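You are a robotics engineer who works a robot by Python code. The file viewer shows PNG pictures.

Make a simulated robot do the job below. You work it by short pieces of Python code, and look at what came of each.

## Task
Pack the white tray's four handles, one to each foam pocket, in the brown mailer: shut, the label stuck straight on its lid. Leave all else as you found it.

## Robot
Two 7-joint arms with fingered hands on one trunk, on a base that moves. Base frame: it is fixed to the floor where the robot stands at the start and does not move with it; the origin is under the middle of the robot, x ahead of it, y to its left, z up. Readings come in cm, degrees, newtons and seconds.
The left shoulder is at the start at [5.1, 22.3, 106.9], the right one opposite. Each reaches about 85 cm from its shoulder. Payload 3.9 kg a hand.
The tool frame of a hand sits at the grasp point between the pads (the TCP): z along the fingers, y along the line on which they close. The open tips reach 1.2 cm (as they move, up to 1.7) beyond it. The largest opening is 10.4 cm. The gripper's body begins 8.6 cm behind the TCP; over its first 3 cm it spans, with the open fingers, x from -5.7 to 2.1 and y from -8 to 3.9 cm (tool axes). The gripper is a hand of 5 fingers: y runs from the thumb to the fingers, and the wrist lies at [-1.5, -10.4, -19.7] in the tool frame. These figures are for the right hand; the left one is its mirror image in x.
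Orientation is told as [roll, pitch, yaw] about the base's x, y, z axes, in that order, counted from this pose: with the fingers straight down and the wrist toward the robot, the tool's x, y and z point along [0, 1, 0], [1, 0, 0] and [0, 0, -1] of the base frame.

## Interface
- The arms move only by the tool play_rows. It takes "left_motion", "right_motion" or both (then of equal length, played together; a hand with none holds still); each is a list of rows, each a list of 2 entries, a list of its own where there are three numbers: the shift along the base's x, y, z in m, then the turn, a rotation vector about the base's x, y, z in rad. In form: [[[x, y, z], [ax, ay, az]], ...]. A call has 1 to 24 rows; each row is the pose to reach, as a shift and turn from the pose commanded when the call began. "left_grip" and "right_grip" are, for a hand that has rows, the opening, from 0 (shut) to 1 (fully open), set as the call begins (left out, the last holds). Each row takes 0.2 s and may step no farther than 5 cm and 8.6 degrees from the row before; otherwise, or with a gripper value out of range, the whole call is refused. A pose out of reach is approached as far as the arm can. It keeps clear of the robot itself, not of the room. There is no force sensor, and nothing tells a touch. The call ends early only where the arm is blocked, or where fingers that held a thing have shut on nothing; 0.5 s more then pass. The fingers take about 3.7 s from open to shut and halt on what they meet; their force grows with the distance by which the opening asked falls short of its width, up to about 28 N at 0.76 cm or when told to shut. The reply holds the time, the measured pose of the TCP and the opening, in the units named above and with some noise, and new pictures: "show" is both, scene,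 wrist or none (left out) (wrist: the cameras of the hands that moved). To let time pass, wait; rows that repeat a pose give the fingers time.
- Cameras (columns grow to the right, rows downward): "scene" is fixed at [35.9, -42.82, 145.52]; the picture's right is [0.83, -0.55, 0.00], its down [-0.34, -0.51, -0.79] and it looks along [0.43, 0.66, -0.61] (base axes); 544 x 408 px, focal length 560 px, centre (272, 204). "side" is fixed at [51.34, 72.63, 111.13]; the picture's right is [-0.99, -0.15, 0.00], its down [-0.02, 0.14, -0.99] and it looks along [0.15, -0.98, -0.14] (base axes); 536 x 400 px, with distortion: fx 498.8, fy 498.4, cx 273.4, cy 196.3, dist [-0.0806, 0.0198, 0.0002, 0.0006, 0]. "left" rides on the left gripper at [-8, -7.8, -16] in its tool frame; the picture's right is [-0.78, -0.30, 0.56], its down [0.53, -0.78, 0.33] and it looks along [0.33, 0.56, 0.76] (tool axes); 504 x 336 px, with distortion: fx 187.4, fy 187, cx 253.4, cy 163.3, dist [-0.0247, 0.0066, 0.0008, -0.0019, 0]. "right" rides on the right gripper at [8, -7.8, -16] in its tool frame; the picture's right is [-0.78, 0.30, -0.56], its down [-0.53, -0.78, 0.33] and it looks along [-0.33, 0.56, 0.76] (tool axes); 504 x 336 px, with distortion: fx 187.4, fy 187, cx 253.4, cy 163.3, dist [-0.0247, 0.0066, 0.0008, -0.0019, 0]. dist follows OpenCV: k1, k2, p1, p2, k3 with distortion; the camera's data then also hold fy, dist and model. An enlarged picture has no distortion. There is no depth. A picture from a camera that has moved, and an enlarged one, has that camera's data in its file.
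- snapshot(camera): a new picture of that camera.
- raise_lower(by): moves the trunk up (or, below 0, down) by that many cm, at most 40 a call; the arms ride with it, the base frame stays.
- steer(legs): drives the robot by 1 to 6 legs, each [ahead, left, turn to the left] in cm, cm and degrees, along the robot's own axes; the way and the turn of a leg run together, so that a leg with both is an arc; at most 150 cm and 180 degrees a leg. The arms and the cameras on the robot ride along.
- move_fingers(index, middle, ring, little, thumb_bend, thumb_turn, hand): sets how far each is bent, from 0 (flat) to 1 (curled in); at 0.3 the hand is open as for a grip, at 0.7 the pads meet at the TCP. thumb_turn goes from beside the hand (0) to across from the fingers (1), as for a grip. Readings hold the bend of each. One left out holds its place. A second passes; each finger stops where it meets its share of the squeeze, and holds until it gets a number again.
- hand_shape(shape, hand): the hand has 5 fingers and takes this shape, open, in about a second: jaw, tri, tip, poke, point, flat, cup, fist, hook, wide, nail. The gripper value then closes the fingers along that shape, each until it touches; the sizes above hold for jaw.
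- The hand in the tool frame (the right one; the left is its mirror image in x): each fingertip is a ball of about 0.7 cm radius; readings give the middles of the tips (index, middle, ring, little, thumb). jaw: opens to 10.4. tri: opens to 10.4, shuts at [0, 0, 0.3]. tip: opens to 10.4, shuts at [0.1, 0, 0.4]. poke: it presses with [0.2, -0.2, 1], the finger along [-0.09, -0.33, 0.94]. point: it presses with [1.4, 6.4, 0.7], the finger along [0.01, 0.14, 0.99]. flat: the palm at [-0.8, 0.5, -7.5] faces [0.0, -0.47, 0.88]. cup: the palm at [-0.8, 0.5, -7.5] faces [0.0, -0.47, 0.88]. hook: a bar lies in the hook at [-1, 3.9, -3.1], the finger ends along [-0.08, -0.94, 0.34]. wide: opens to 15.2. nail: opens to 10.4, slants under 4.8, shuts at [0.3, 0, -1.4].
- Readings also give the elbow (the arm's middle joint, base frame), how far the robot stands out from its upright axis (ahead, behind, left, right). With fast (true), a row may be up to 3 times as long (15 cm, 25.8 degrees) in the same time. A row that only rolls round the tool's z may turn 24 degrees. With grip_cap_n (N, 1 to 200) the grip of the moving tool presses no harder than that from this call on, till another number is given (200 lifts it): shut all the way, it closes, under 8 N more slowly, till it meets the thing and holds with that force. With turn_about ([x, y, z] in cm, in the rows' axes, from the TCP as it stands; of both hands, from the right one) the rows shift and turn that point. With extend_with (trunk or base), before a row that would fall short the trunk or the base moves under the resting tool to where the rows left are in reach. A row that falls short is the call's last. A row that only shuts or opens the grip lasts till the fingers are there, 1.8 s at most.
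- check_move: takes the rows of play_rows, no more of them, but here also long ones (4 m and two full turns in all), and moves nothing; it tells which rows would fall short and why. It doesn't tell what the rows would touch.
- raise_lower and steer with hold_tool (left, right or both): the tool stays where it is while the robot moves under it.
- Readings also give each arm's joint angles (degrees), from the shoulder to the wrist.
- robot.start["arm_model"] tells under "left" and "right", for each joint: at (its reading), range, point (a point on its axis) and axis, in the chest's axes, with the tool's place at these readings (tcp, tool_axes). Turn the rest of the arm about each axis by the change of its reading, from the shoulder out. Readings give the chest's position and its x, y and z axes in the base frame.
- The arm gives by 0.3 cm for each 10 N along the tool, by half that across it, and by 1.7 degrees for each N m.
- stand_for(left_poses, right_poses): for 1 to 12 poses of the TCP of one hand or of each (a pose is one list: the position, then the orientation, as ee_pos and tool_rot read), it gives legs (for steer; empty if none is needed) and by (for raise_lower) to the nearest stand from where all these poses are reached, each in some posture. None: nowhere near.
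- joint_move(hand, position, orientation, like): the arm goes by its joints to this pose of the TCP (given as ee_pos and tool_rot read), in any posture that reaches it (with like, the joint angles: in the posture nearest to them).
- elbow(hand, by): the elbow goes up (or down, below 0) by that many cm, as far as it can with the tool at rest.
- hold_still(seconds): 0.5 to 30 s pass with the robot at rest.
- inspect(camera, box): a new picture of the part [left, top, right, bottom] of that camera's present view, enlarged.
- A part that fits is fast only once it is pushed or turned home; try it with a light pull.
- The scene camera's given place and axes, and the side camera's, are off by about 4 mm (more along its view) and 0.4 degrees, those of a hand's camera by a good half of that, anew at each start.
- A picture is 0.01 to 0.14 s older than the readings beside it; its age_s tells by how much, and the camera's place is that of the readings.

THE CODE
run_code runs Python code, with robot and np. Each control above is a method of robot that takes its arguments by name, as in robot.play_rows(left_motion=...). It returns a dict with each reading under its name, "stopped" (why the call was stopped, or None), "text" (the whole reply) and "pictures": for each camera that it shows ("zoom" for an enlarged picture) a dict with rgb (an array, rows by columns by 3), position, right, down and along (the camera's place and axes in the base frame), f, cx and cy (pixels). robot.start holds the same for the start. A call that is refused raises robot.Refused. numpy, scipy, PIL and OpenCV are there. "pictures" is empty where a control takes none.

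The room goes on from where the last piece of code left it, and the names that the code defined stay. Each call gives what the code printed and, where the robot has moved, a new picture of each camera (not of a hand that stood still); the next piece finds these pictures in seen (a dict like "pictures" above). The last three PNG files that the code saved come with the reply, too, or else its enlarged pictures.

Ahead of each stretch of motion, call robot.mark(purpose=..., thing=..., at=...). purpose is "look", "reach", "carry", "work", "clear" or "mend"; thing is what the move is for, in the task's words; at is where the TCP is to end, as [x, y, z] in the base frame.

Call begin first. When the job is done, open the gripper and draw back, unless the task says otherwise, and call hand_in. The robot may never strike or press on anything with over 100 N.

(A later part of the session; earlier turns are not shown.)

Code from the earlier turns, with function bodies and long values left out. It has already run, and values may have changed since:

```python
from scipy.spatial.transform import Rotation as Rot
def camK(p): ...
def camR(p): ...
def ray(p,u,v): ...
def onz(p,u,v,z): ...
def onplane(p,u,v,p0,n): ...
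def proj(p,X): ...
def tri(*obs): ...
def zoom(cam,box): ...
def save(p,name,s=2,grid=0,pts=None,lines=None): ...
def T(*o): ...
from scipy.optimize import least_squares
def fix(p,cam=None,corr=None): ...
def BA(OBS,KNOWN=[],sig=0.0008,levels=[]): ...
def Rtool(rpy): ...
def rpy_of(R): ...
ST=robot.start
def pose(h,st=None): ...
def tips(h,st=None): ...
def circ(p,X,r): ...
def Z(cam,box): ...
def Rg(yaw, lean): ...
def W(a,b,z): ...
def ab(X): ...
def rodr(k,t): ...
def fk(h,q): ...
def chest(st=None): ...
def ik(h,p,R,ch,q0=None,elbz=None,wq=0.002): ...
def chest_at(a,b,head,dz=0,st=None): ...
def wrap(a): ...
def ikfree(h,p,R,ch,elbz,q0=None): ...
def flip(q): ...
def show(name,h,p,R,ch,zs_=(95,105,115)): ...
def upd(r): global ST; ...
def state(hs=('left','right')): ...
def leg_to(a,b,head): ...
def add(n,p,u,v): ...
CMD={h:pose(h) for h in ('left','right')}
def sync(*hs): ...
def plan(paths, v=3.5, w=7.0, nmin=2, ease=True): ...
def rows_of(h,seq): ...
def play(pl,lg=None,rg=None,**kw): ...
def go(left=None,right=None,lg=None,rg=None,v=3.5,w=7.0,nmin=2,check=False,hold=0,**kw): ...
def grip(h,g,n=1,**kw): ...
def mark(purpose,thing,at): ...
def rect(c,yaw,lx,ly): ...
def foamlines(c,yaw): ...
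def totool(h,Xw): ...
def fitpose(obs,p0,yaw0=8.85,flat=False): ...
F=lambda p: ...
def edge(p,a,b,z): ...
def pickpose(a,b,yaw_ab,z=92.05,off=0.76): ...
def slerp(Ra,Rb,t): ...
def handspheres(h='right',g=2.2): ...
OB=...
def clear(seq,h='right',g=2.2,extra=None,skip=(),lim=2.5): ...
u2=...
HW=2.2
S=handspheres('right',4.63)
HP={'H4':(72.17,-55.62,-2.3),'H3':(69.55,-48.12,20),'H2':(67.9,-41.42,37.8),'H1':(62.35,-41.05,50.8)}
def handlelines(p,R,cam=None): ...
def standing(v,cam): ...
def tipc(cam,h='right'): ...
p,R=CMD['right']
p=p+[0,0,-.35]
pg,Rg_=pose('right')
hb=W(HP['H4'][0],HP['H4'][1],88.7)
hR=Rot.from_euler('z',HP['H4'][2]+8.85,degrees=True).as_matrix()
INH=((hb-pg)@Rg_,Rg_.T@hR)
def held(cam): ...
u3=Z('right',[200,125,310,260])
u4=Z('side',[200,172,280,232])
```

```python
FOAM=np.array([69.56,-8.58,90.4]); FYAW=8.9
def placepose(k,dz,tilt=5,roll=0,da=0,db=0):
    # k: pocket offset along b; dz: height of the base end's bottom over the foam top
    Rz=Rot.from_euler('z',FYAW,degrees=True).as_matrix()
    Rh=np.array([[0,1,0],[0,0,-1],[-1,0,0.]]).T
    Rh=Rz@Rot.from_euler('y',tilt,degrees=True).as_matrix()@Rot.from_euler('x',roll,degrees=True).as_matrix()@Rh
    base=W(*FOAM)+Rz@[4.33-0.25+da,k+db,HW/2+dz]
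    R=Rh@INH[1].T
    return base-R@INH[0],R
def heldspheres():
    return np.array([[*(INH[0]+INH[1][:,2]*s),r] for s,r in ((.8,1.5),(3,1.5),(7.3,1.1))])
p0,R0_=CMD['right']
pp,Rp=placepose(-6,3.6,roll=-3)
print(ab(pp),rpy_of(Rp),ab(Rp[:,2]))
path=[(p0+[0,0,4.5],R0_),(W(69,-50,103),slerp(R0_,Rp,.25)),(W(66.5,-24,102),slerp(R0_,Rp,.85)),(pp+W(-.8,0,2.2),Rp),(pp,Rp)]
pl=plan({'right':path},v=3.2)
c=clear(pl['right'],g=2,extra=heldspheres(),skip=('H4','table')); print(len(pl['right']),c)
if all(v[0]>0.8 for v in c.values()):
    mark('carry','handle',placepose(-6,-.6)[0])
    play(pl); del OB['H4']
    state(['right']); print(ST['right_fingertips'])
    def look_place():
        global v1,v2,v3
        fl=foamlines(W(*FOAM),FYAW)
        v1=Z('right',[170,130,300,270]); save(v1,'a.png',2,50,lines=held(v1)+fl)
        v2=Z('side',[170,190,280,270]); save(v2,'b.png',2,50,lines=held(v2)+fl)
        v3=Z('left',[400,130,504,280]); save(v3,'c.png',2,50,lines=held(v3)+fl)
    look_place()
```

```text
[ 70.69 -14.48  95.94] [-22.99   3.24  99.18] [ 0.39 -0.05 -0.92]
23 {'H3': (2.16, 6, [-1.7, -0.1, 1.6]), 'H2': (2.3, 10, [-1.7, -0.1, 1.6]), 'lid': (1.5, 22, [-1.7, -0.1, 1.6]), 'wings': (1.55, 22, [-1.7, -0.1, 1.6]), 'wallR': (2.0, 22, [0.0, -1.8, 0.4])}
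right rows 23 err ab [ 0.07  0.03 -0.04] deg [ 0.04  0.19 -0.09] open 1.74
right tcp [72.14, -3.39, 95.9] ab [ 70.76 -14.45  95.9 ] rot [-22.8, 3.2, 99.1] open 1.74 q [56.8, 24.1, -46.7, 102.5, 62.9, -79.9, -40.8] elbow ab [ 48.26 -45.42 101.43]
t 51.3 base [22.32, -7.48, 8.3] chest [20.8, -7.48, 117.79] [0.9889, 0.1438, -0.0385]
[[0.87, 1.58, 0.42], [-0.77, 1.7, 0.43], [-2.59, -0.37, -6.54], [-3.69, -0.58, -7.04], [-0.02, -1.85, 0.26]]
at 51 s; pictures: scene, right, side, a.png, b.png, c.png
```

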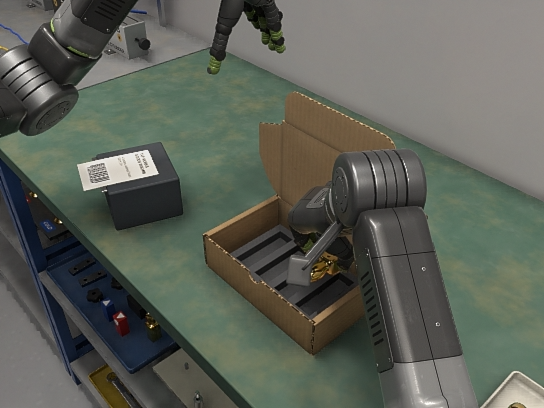

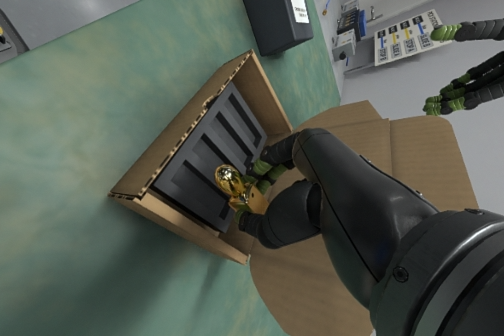

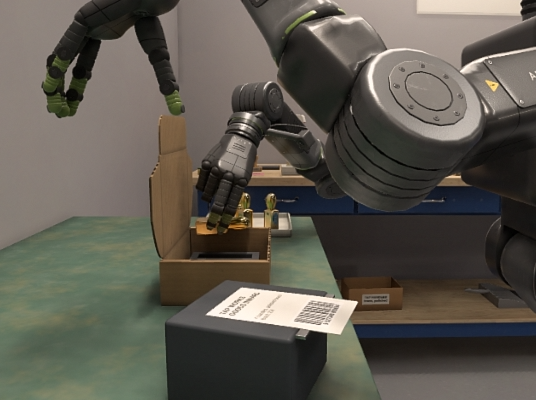

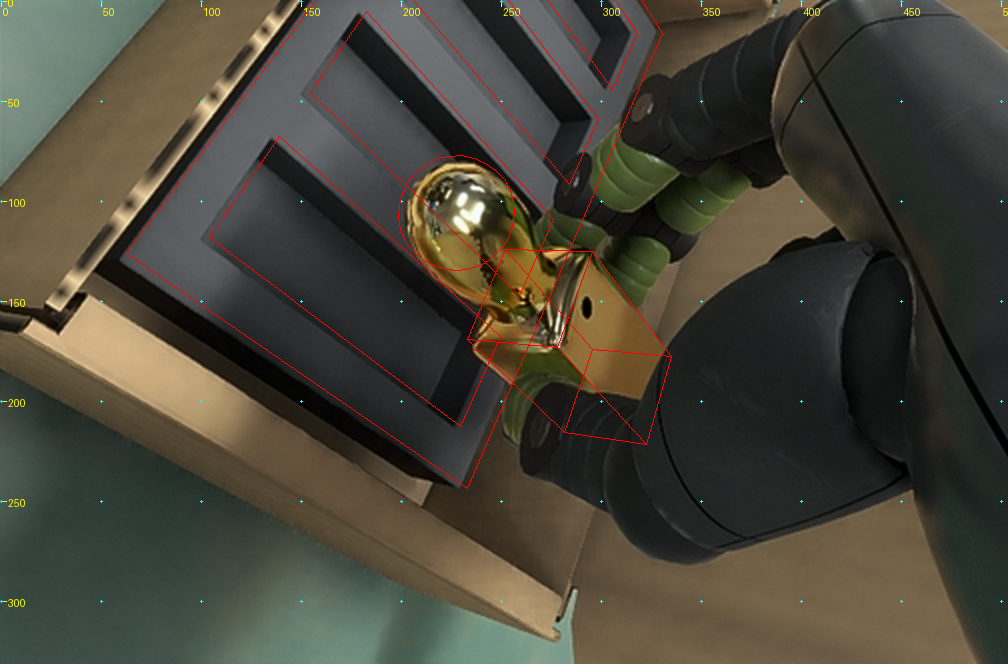

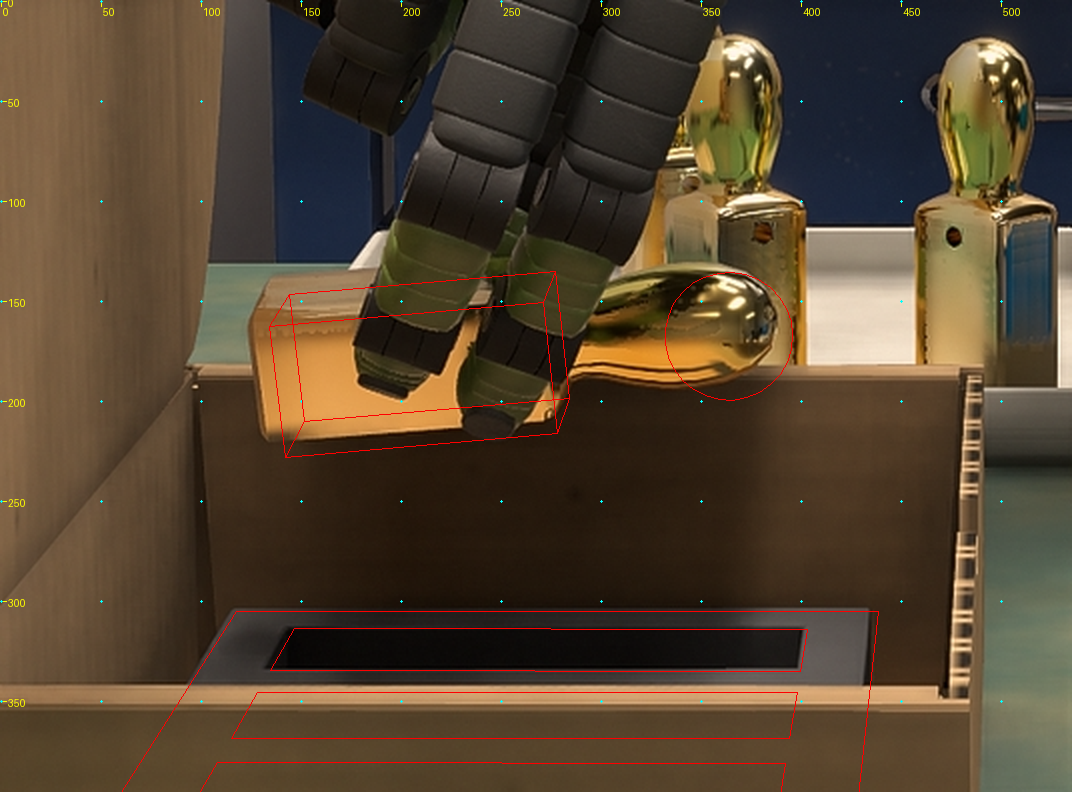

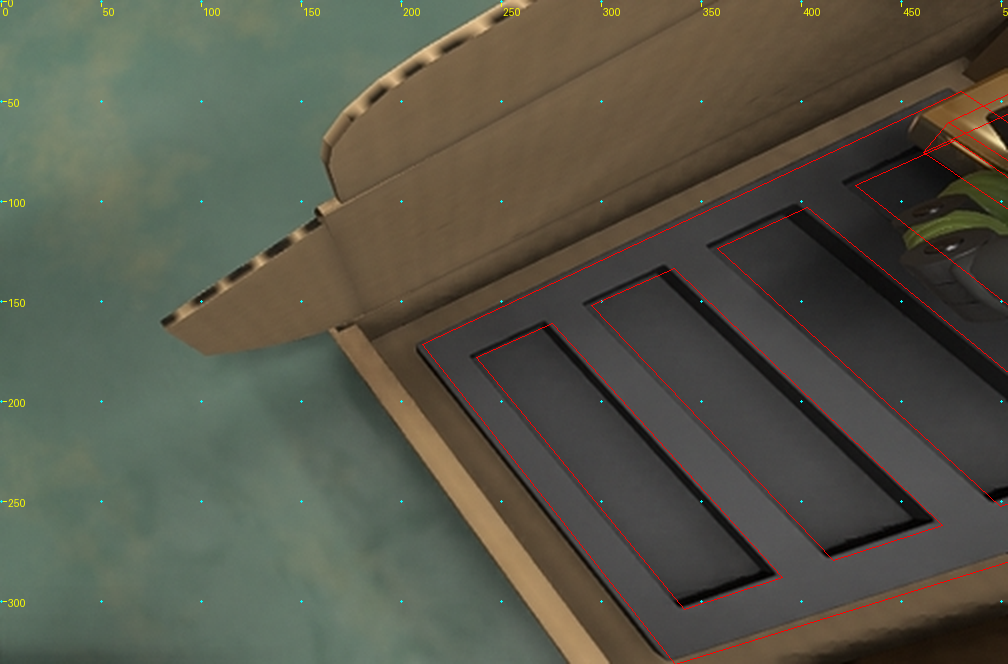

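```python
v4=Z('scene',[255,225,365,325]); save(v4,'a.png',2,50,lines=held(v4)+foamlines(W(*FOAM),FYAW))
save(v1,'b.png',2,50)
```

```text
at 51 s; pictures: a.png, b.png
```

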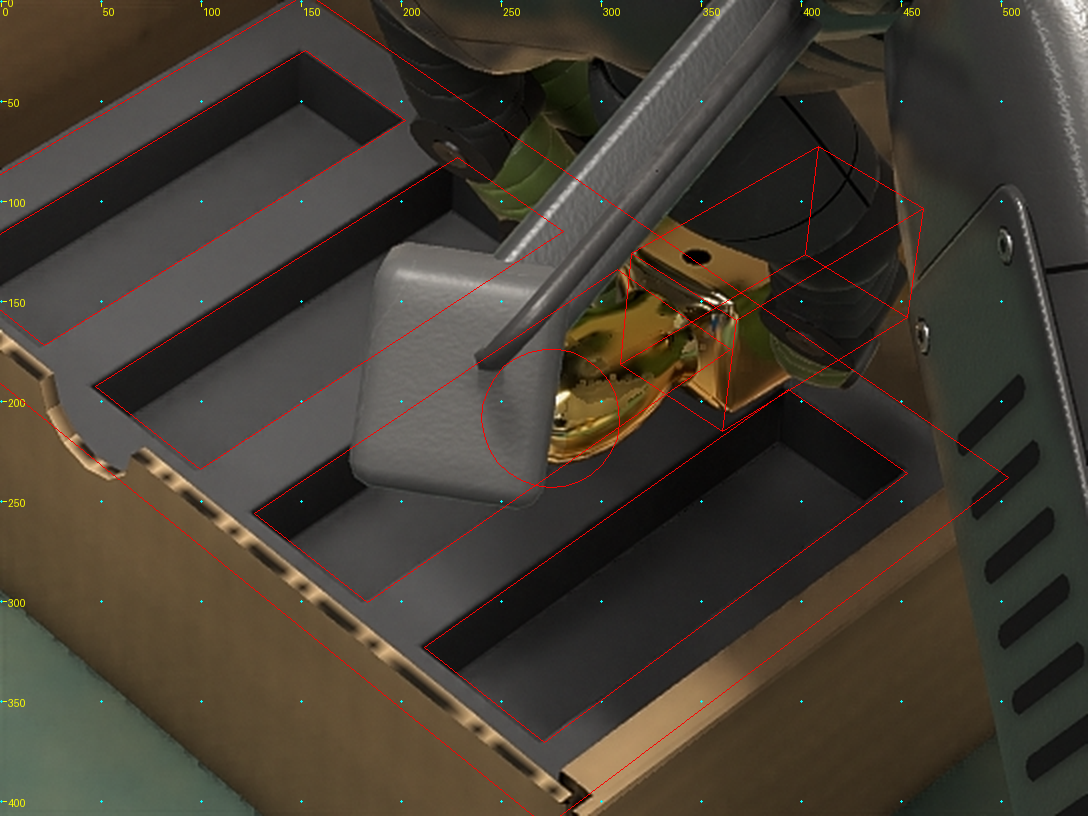

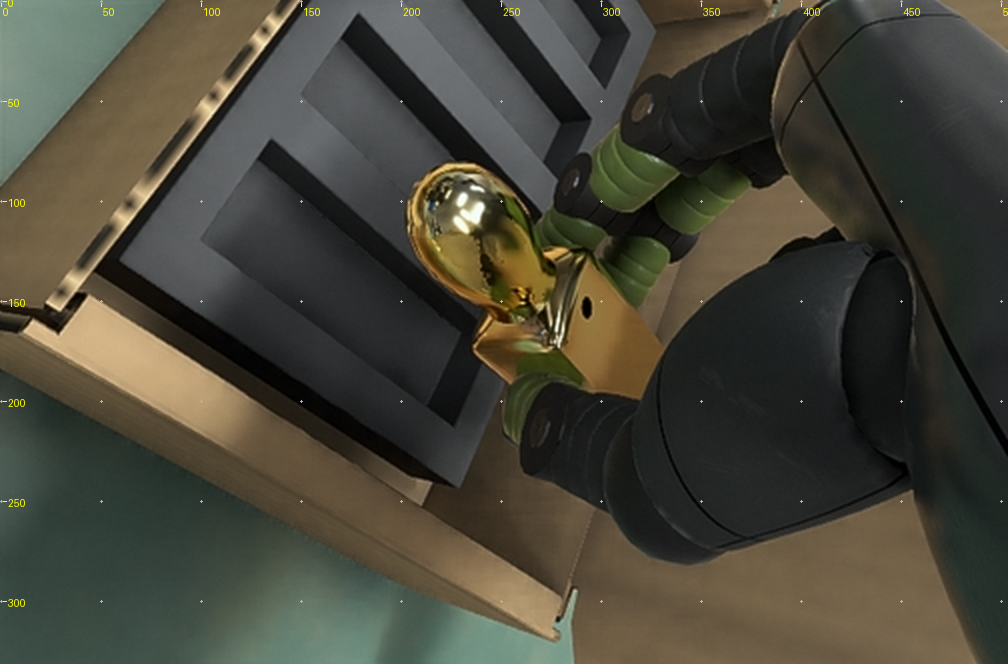

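```python
def pc(k,far,left):  # pocket corner, k=1..4 (0: foam outline)
    Rz=Rot.from_euler('z',FYAW,degrees=True).as_matrix()
    l=[(5.5 if far else -5.5),(8.53 if left else -8.53),0] if k==0 else [(4.33 if far else -4.33),10-4*k+(1.335 if left else -1.335),0]
    return W(*FOAM)+Rz@l
def localfit(ref,hobs):
    pics=list({id(o[1]):o[1] for o in ref+hobs}.values()); ix={id(p):i for i,p in enumerate(pics)}
    p,R=pose('right'); b0=p+R@INH[0]; Rh0=R@INH[1]
    def res(x):
        r=list(x[:3]/.5)+list(x[3:6]/np.radians(3)); Rh=Rot.from_rotvec(x[3:6]).as_matrix()@Rh0
        for i in range(len(pics)): r+=list(x[6+6*i:9+6*i]/.2)+list(x[9+6*i:12+6*i]/np.radians(.2))
        for Xs,sg in (([(Xw,pp,u,v) for Xw,pp,u,v in ref],.03),([(b0+x[:3]+Rh@Xl,pp,u,v) for Xl,pp,u,v in hobs],.05)):
            for Xw,pp,u,v in Xs:
                i=ix[id(pp)]; o,d=ray(pp,(u-1)/2,(v-1)/2); o=o+x[6+6*i:9+6*i]; d=d+np.cross(x[9+6*i:12+6*i],d)
                r+=list(np.cross(Xw-o,d)/sg)
        return np.array(r)
    s=least_squares(res,np.zeros(6+6*len(pics)))
    Rh=Rot.from_rotvec(s.x[3:6]).as_matrix()@Rh0; b=b0+s.x[:3]
    print('shift ab',ab(s.x[:3]),'rot ab',ab(np.degrees(s.x[3:6])),'base',ab(b),'tip',ab(b+Rh[:,2]*8.42),'res',np.linalg.norm(s.fun[-3*len(hobs):].reshape(-1,3),axis=1)*.05)
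    return ((b-p)@R,R.T@Rh)
ref=[(pc(4,0,1),v1,272,138),(pc(4,0,0),v1,201,240),(pc(4,1,0),v1,454,427),(pc(0,0,0),v1,119,260),(pc(0,1,0),v1,460,488),(pc(3,0,1),v1,359,13),(pc(3,0,0),v1,302,94),(pc(2,1,1),v1,591,118),
(pc(4,1,0),v2,290,628),(pc(4,1,1),v2,266,670),(pc(4,0,0),v2,804,629),(pc(4,0,1),v2,798,669),
(pc(1,1,1),v3,470,356),(pc(1,0,1),v3,678,607),(pc(2,0,0),v3,934,520),(pc(3,1,0),v3,795,205),(pc(4,1,1),v3,843,182),
(pc(4,0,1),v4,422,647),(pc(4,1,0),v4,907,473),(pc(3,0,1),v4,251,512),(pc(2,0,1),v4,92,385),(pc(1,1,1),v4,303,51)]
HOLE=[0,-1.1,4.2];KNOB=[0,0,7.35]
hobs=[(HOLE,v1,587,307),(HOLE,v4,696,257),([-1.07,1.07,4.46],v1,472,347),([-1.07,1.07,4.46],v4,728,411),([1.07,-1.07,0],v2,249,313),([1.07,-1.07,0],v3,920,115),([1.07,1.07,0],v2,265,444),([-1.07,-1.07,0],v2,269,278),(KNOB,v2,715,324),(KNOB,v1,462,217)]
INH2=localfit(ref,hobs); print(INH,INH2)
```

```text
shift ab [0.23 0.1  0.24] rot ab [-2.21 -0.57  0.53] base [ 73.95 -14.44  95.28] tip [ 65.56 -14.49  95.96] res [0.01 0.04 0.1  0.03 0.06 0.05 0.03 0.03 0.02 0.03]
(array([-2.39, -0.06,  1.94]), array([[-0.  ,  0.47,  0.88],
       [ 1.  ,  0.  ,  0.  ],
       [-0.  ,  0.88, -0.47]])) (array([-2.7 ,  0.02,  1.8 ]), array([[ 0.02,  0.46,  0.89],
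       [ 1.  , -0.03, -0.01],
       [ 0.03,  0.89, -0.46]]))
at 51 s; pictures: none, as the robot has not moved
```

```python
INH=INH2; sync('right')
pp,Rp=placepose(-6,-0.5,tilt=8,roll=-4.5,da=0.14,db=0.05)
print(ab(pp),rpy_of(Rp))
go(right=[(pp+[0,0,1.3],Rp),(pp,Rp)],v=1.0)
print(ST['right_fingertips'])
look_place()
v4=Z('scene',[255,225,365,325]); save(v4,'c.png',2,50,lines=held(v4)+foamlines(W(*FOAM),FYAW))
```

```text
[ 70.64 -14.52  91.8 ] [-19.42   2.52  98.94]
right rows 6 err ab [-0.03  0.12  0.15] deg [-0.18  0.02  0.26] open 1.74
[[0.87, 1.58, 0.42], [-0.79, 1.63, 0.4], [-2.59, -0.37, -6.54], [-3.69, -0.58, -7.04], [-0.02, -1.85, 0.26]]
at 53 s; pictures: scene, right, side, a.png, b.png, c.png
```

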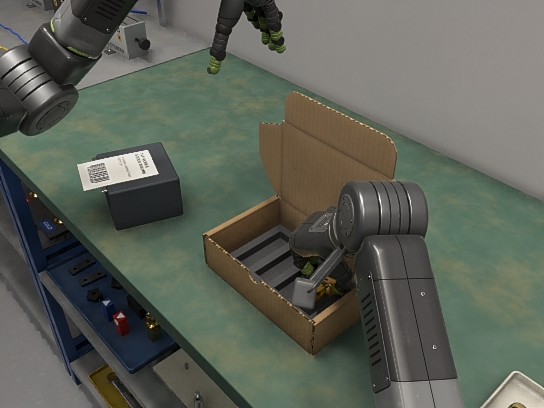

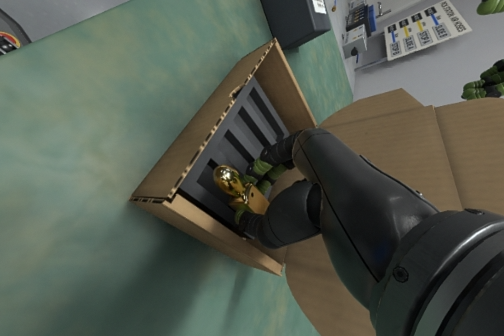

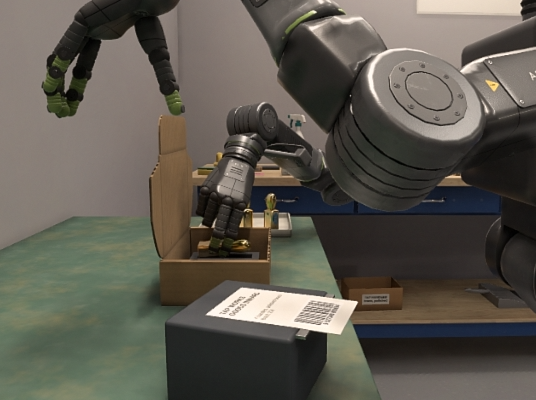

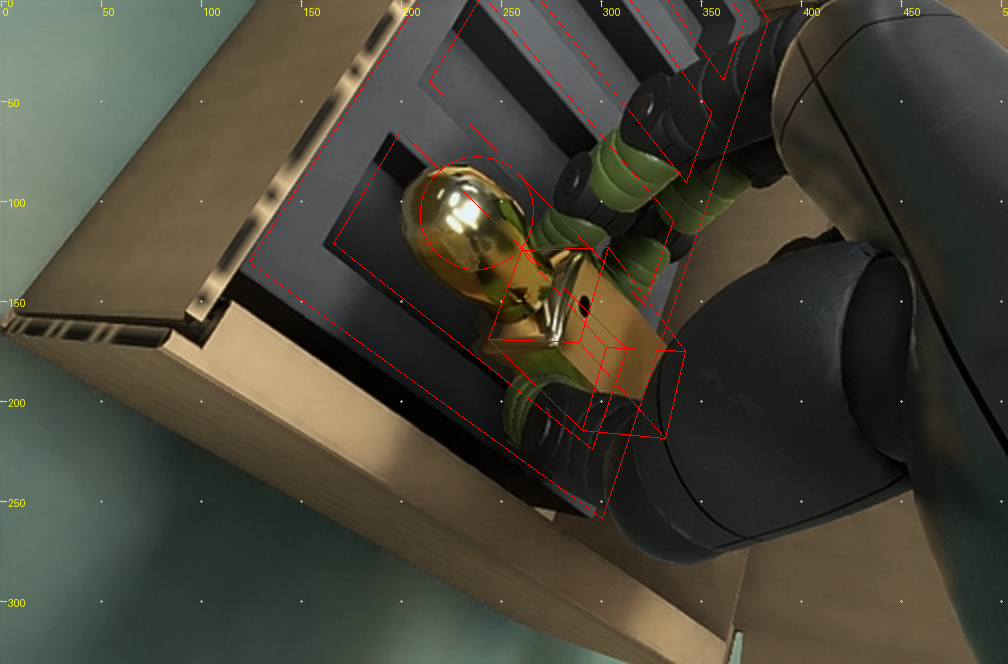

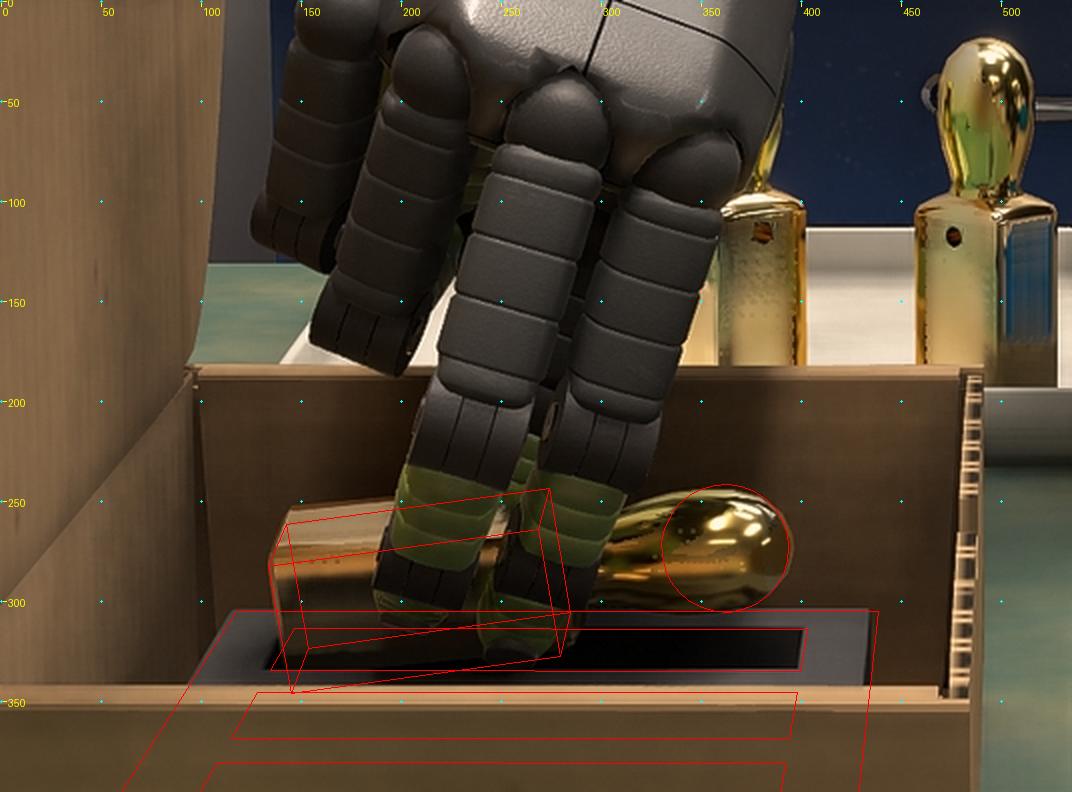

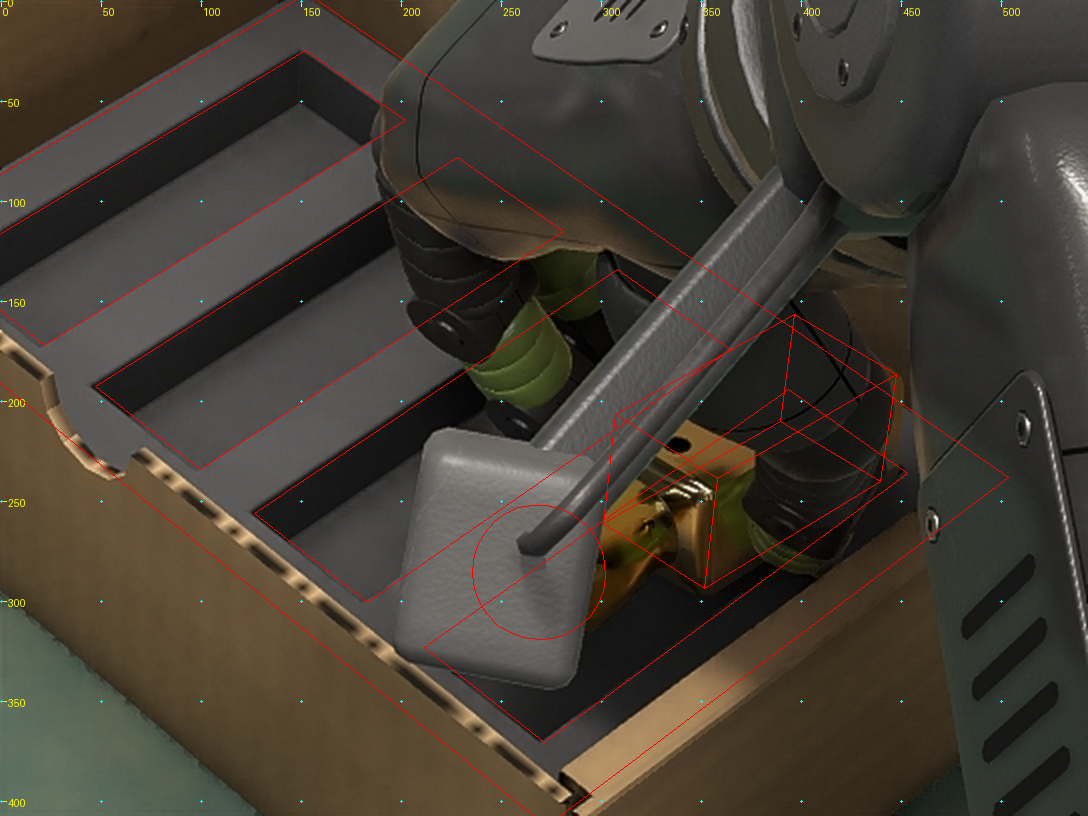

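```python
def bright(p,g=0.5):
    q=dict(p); q['rgb']=(255*(np.array(p['rgb'])/255.)**g).astype(np.uint8); return q
w1=Z('side',[185,228,255,272]); save(bright(w1),'a.png',2,50)
w2=Z('left',[455,135,504,200]); save(bright(w2),'b.png',2,50)
```

```text
at 53 s; pictures: a.png, b.png
```

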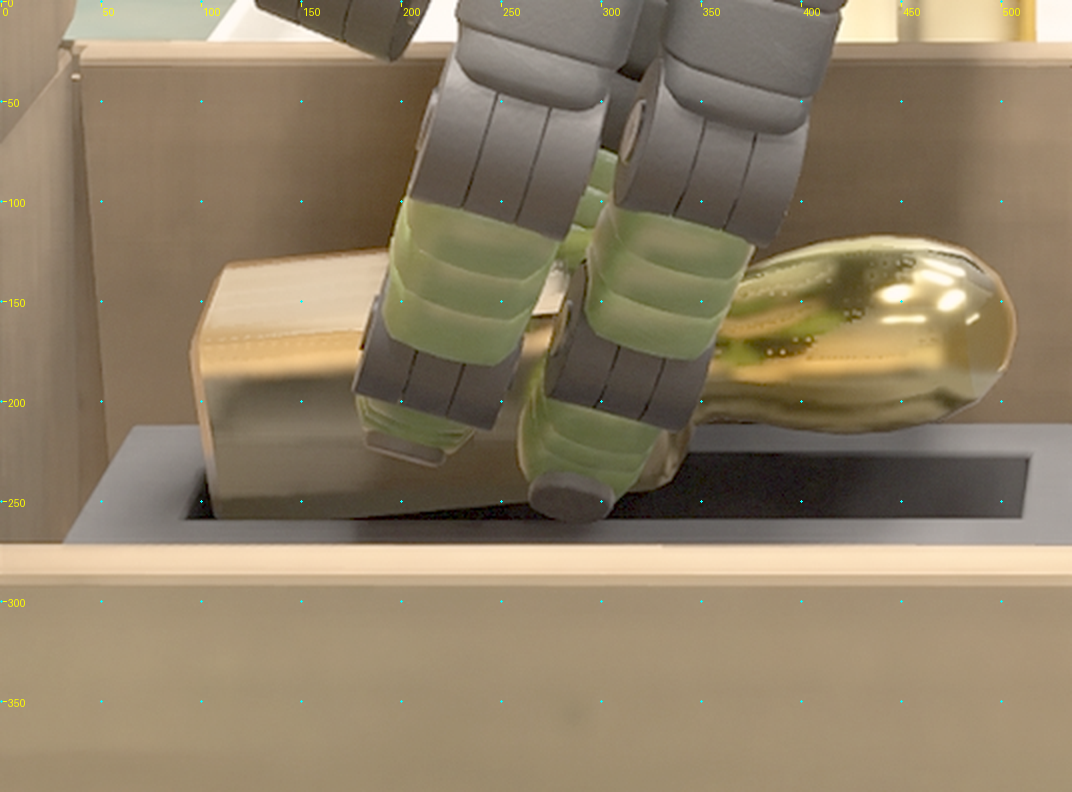

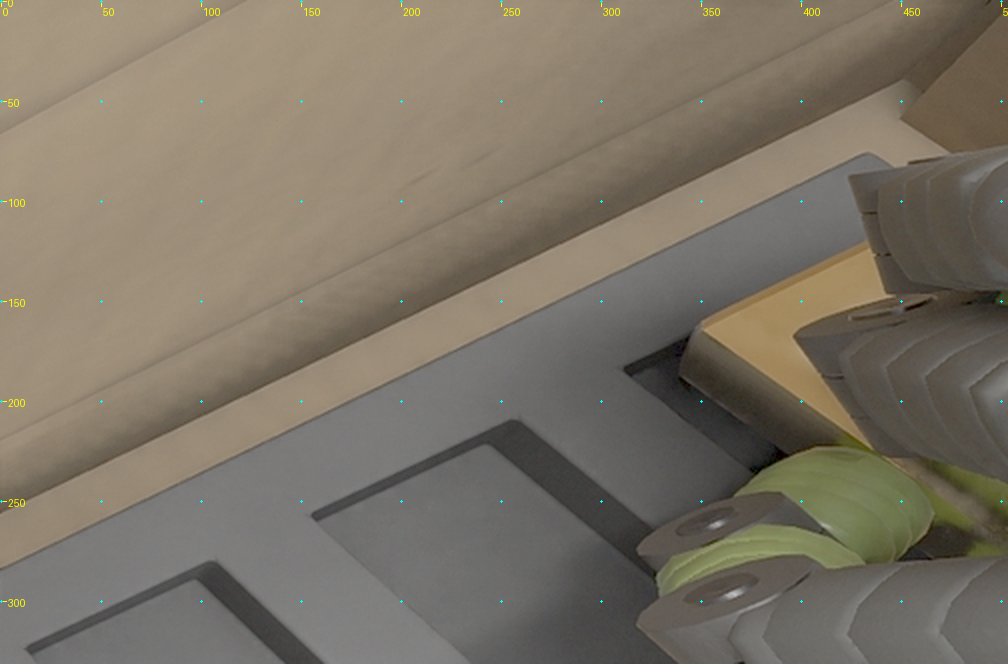

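```python
p,R=CMD['right']
go(right=[(p+W(0,.24,-.03),R)],nmin=2)
w1=Z('side',[185,228,255,272]); save(bright(w1),'a.png',2,50)
w2=Z('left',[455,135,504,200]); save(bright(w2),'b.png',2,50)
```

```text
right rows 2 err ab [-0.07  0.02  0.19] deg [-0.08  0.02  0.36] open 1.75
at 54 s; pictures: scene, side, a.png, b.png
```

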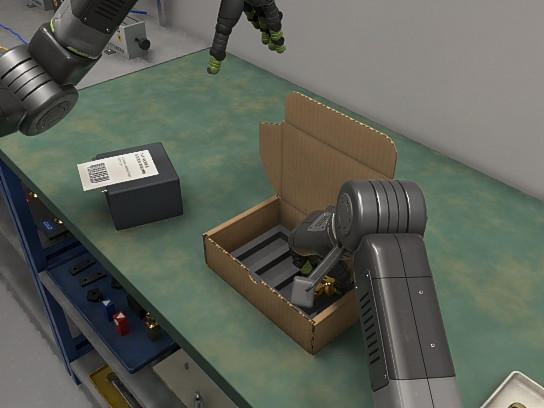

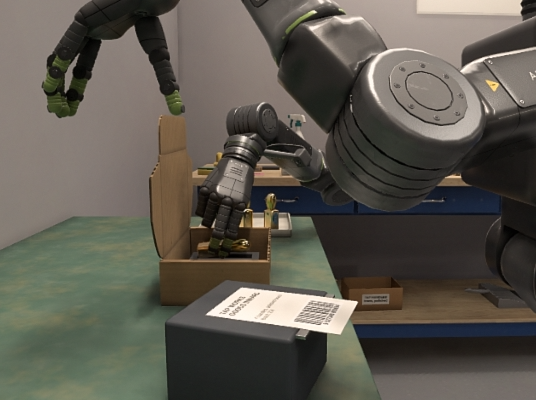

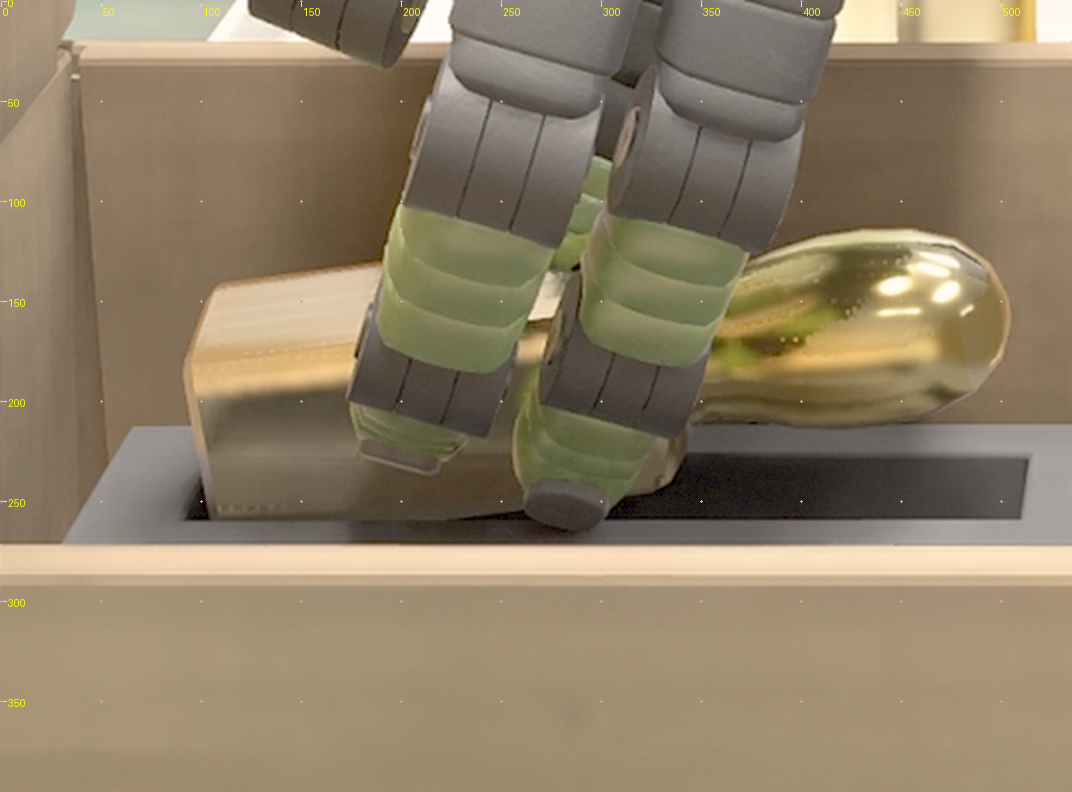

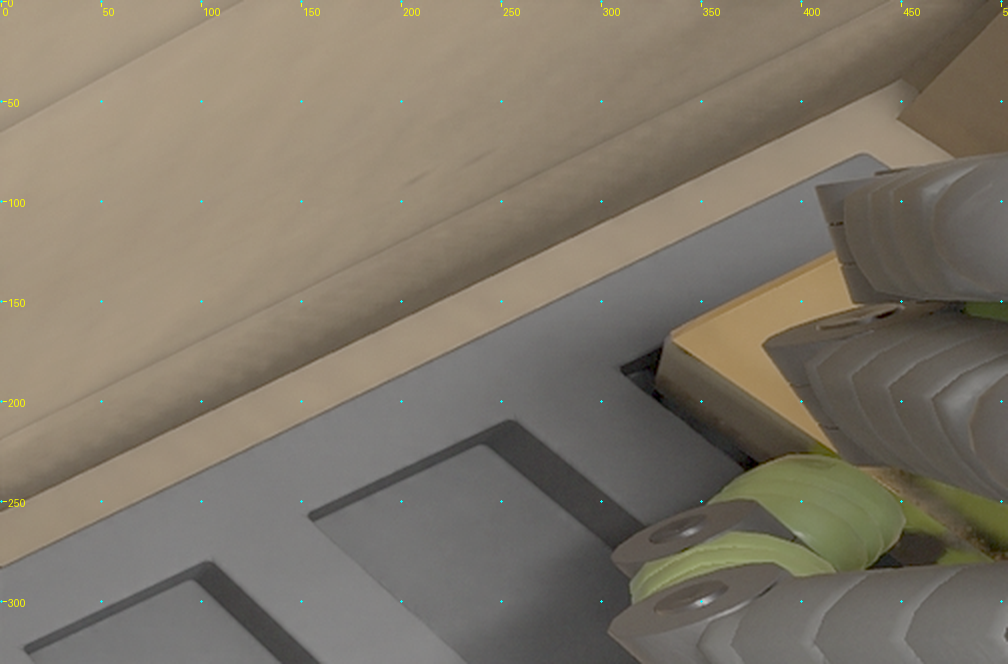

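```python
p4_tcp=pose('right'); print(ab(p4_tcp[0]))
mark('clear','handle',W(67,-17,100))
grip('right',0.27)
print(ST['right_fingertips'])
w1=Z('side',[185,228,255,272]); save(bright(w1),'a.png',2,50)
w2=Z('right',[170,130,300,270]); save(bright(w2,.7),'b.png',2,50)
```

```text
[ 70.57 -14.26  91.96]
right rows 1 err ab [-0.12  0.04  0.2 ] deg [-0.08 -0.08  0.36] open 2.76
[[0.88, 2.02, 0.36], [-0.8, 2.14, 0.36], [-2.59, -0.37, -6.54], [-3.69, -0.58, -7.04], [0.01, -2.31, 0.26]]
at 55 s; pictures: scene, right, side, a.png, b.png
```

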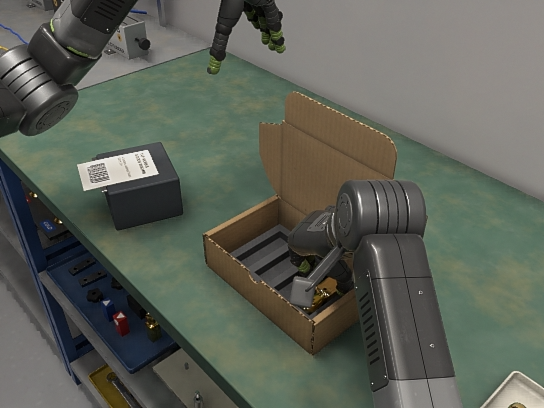

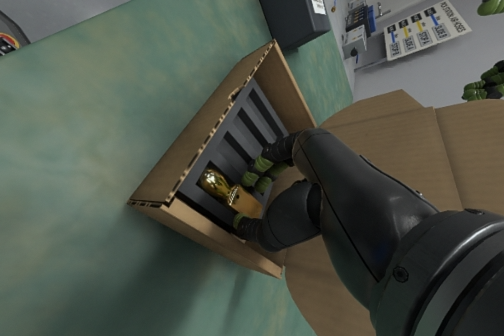

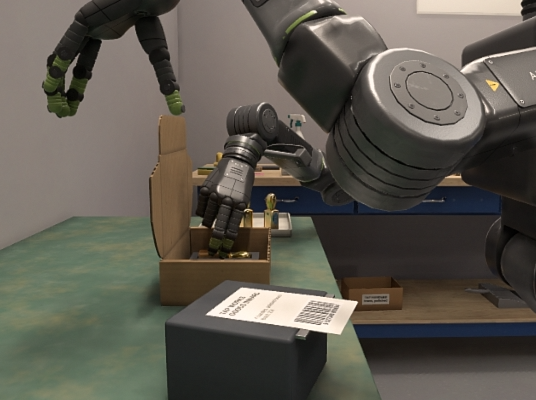

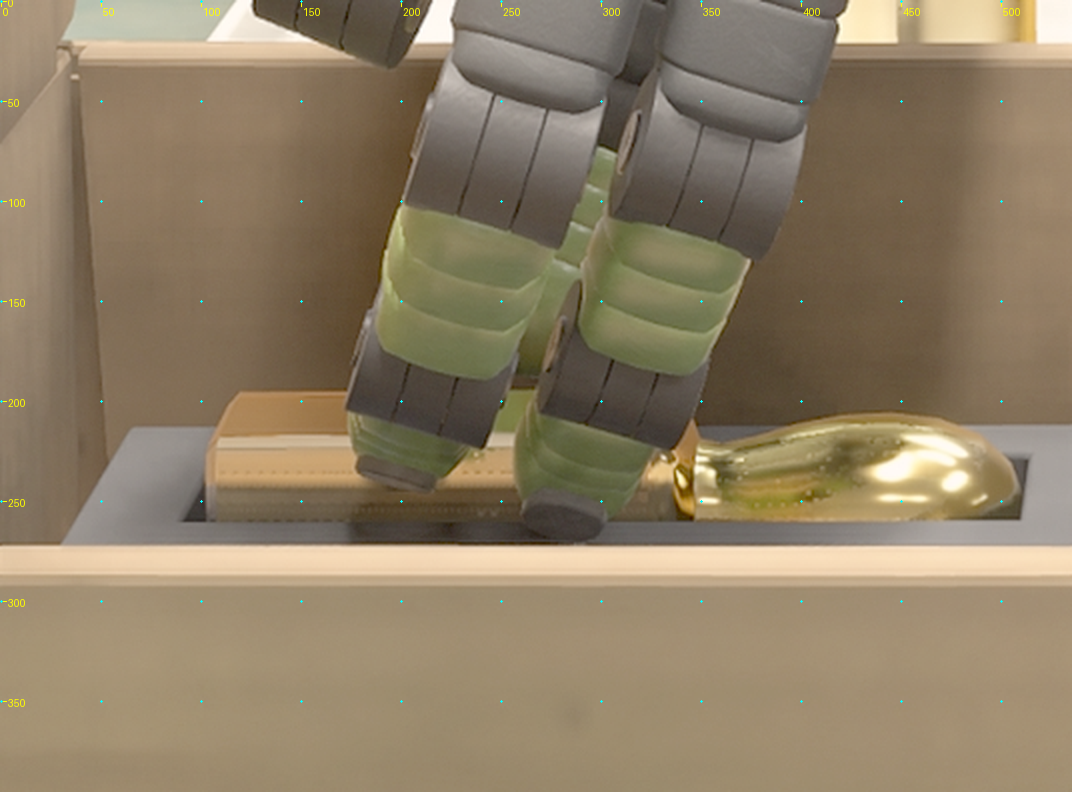

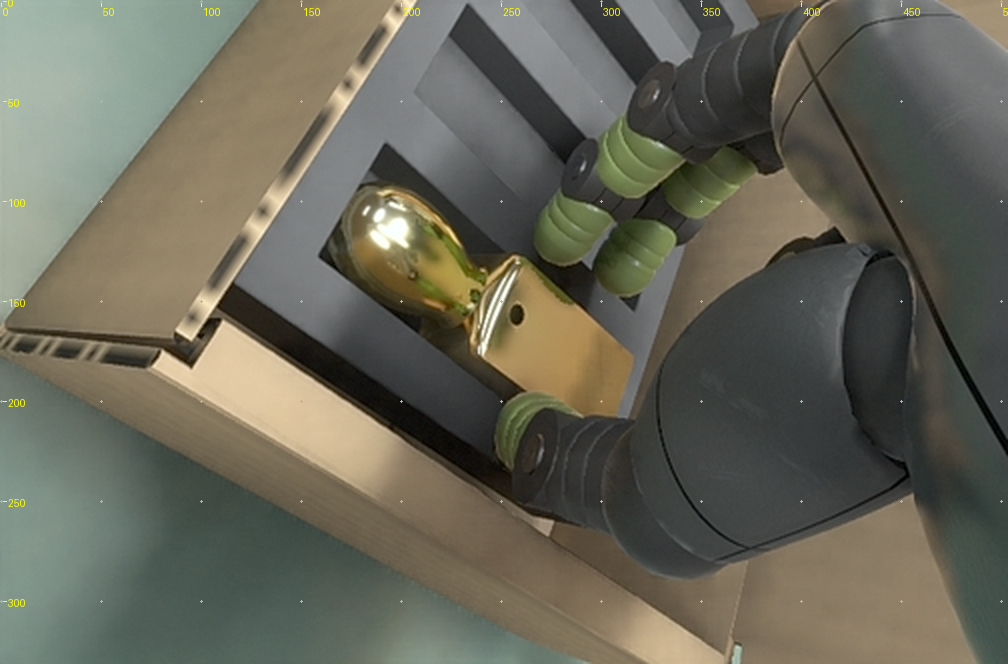

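```python
def to_pick(name,droll=0,run=True):
    global u3,u4
    v=HP[name]; p,R=pickpose(v[0],v[1],v[2]+droll,z=91.95,off=0.82)
    p0,R0_=CMD['right']
    go(right=[(p0+W(-1,0,4.2),R0_)],v=3)
    sync('right'); p0,R0_=CMD['right']
    mid=(p0+p)/2; mid=W(min(ab(mid)[0],66.5),ab(mid)[1],103)
    pl=plan({'right':[(mid,slerp(R0_,R,.5)),(p+[0,0,8.5],slerp(R0_,R,.96)),(p+[0,0,4],R),(p,R)]},v=3.2)
    c=clear(pl['right'],g=4.6,skip=('table',name)); print(len(pl['right']),c)
    hc=W(v[0],v[1],0); S=handspheres('right',4.6); dm=9
    for pq,Rq in pl['right']:
        C=pq+S[:,:3]@Rq.T; d=np.sqrt(((C[:,:2]-hc[:2])**2).sum(1)+np.maximum(0,C[:,2]-96)**2)-1.1-S[:,3]; dm=min(dm,d.min())
    print('own clearance',dm)
    assert all(x[0]>0.6 for x in c.values()) and dm>0.5
    mark('reach','handle',p)
    play(pl,rg=0.48)
    state(['right'])
    u3=Z('right',[200,125,310,260]); save(u3,'a.png',2,50,lines=standing(v,u3)+tipc(u3))
    u4=Z('side',[205,172,295,240]); save(u4,'b.png',2,50,lines=standing(v,u4)+tipc(u4))
    u5=Z('scene',[200,195,390,355]); save(u5,'c.png',2,50,lines=foamlines(W(*FOAM),FYAW))
to_pick('H3')
```

```text
right rows 3 err ab [-0.06  0.08  0.09] deg [-0.18  0.02  0.36] open 2.79
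19 {'wallR': (1.67, 0, [0.0, -3.0, 0.4]), 'lid': (2.25, 2, [-4.5, 2.2, -4.7]), 'wings': (2.2, 3, [-4.5, 2.2, -4.7])}
own clearance 1.1507653675568355
right rows 19 err ab [ 0.04 -0.24 -0.12] deg [ 0.09  0.03 -0.05] open 4.75
right tcp [76.6, -37.8, 91.83] ab [ 69.87 -49.13  91.83] rot [62.1, 0.0, 28.8] open 4.75 q [41.6, 45.3, -10.6, 47.0, 109.0, -93.1, -18.3] elbow ab [ 39.02 -56.39 101.03]
t 60.9 base [22.32, -7.48, 8.3] chest [20.7, -7.88, 117.84] [0.9889, 0.1439, -0.038]
at 61 s; pictures: scene, right, side, a.png, b.png, c.png
```

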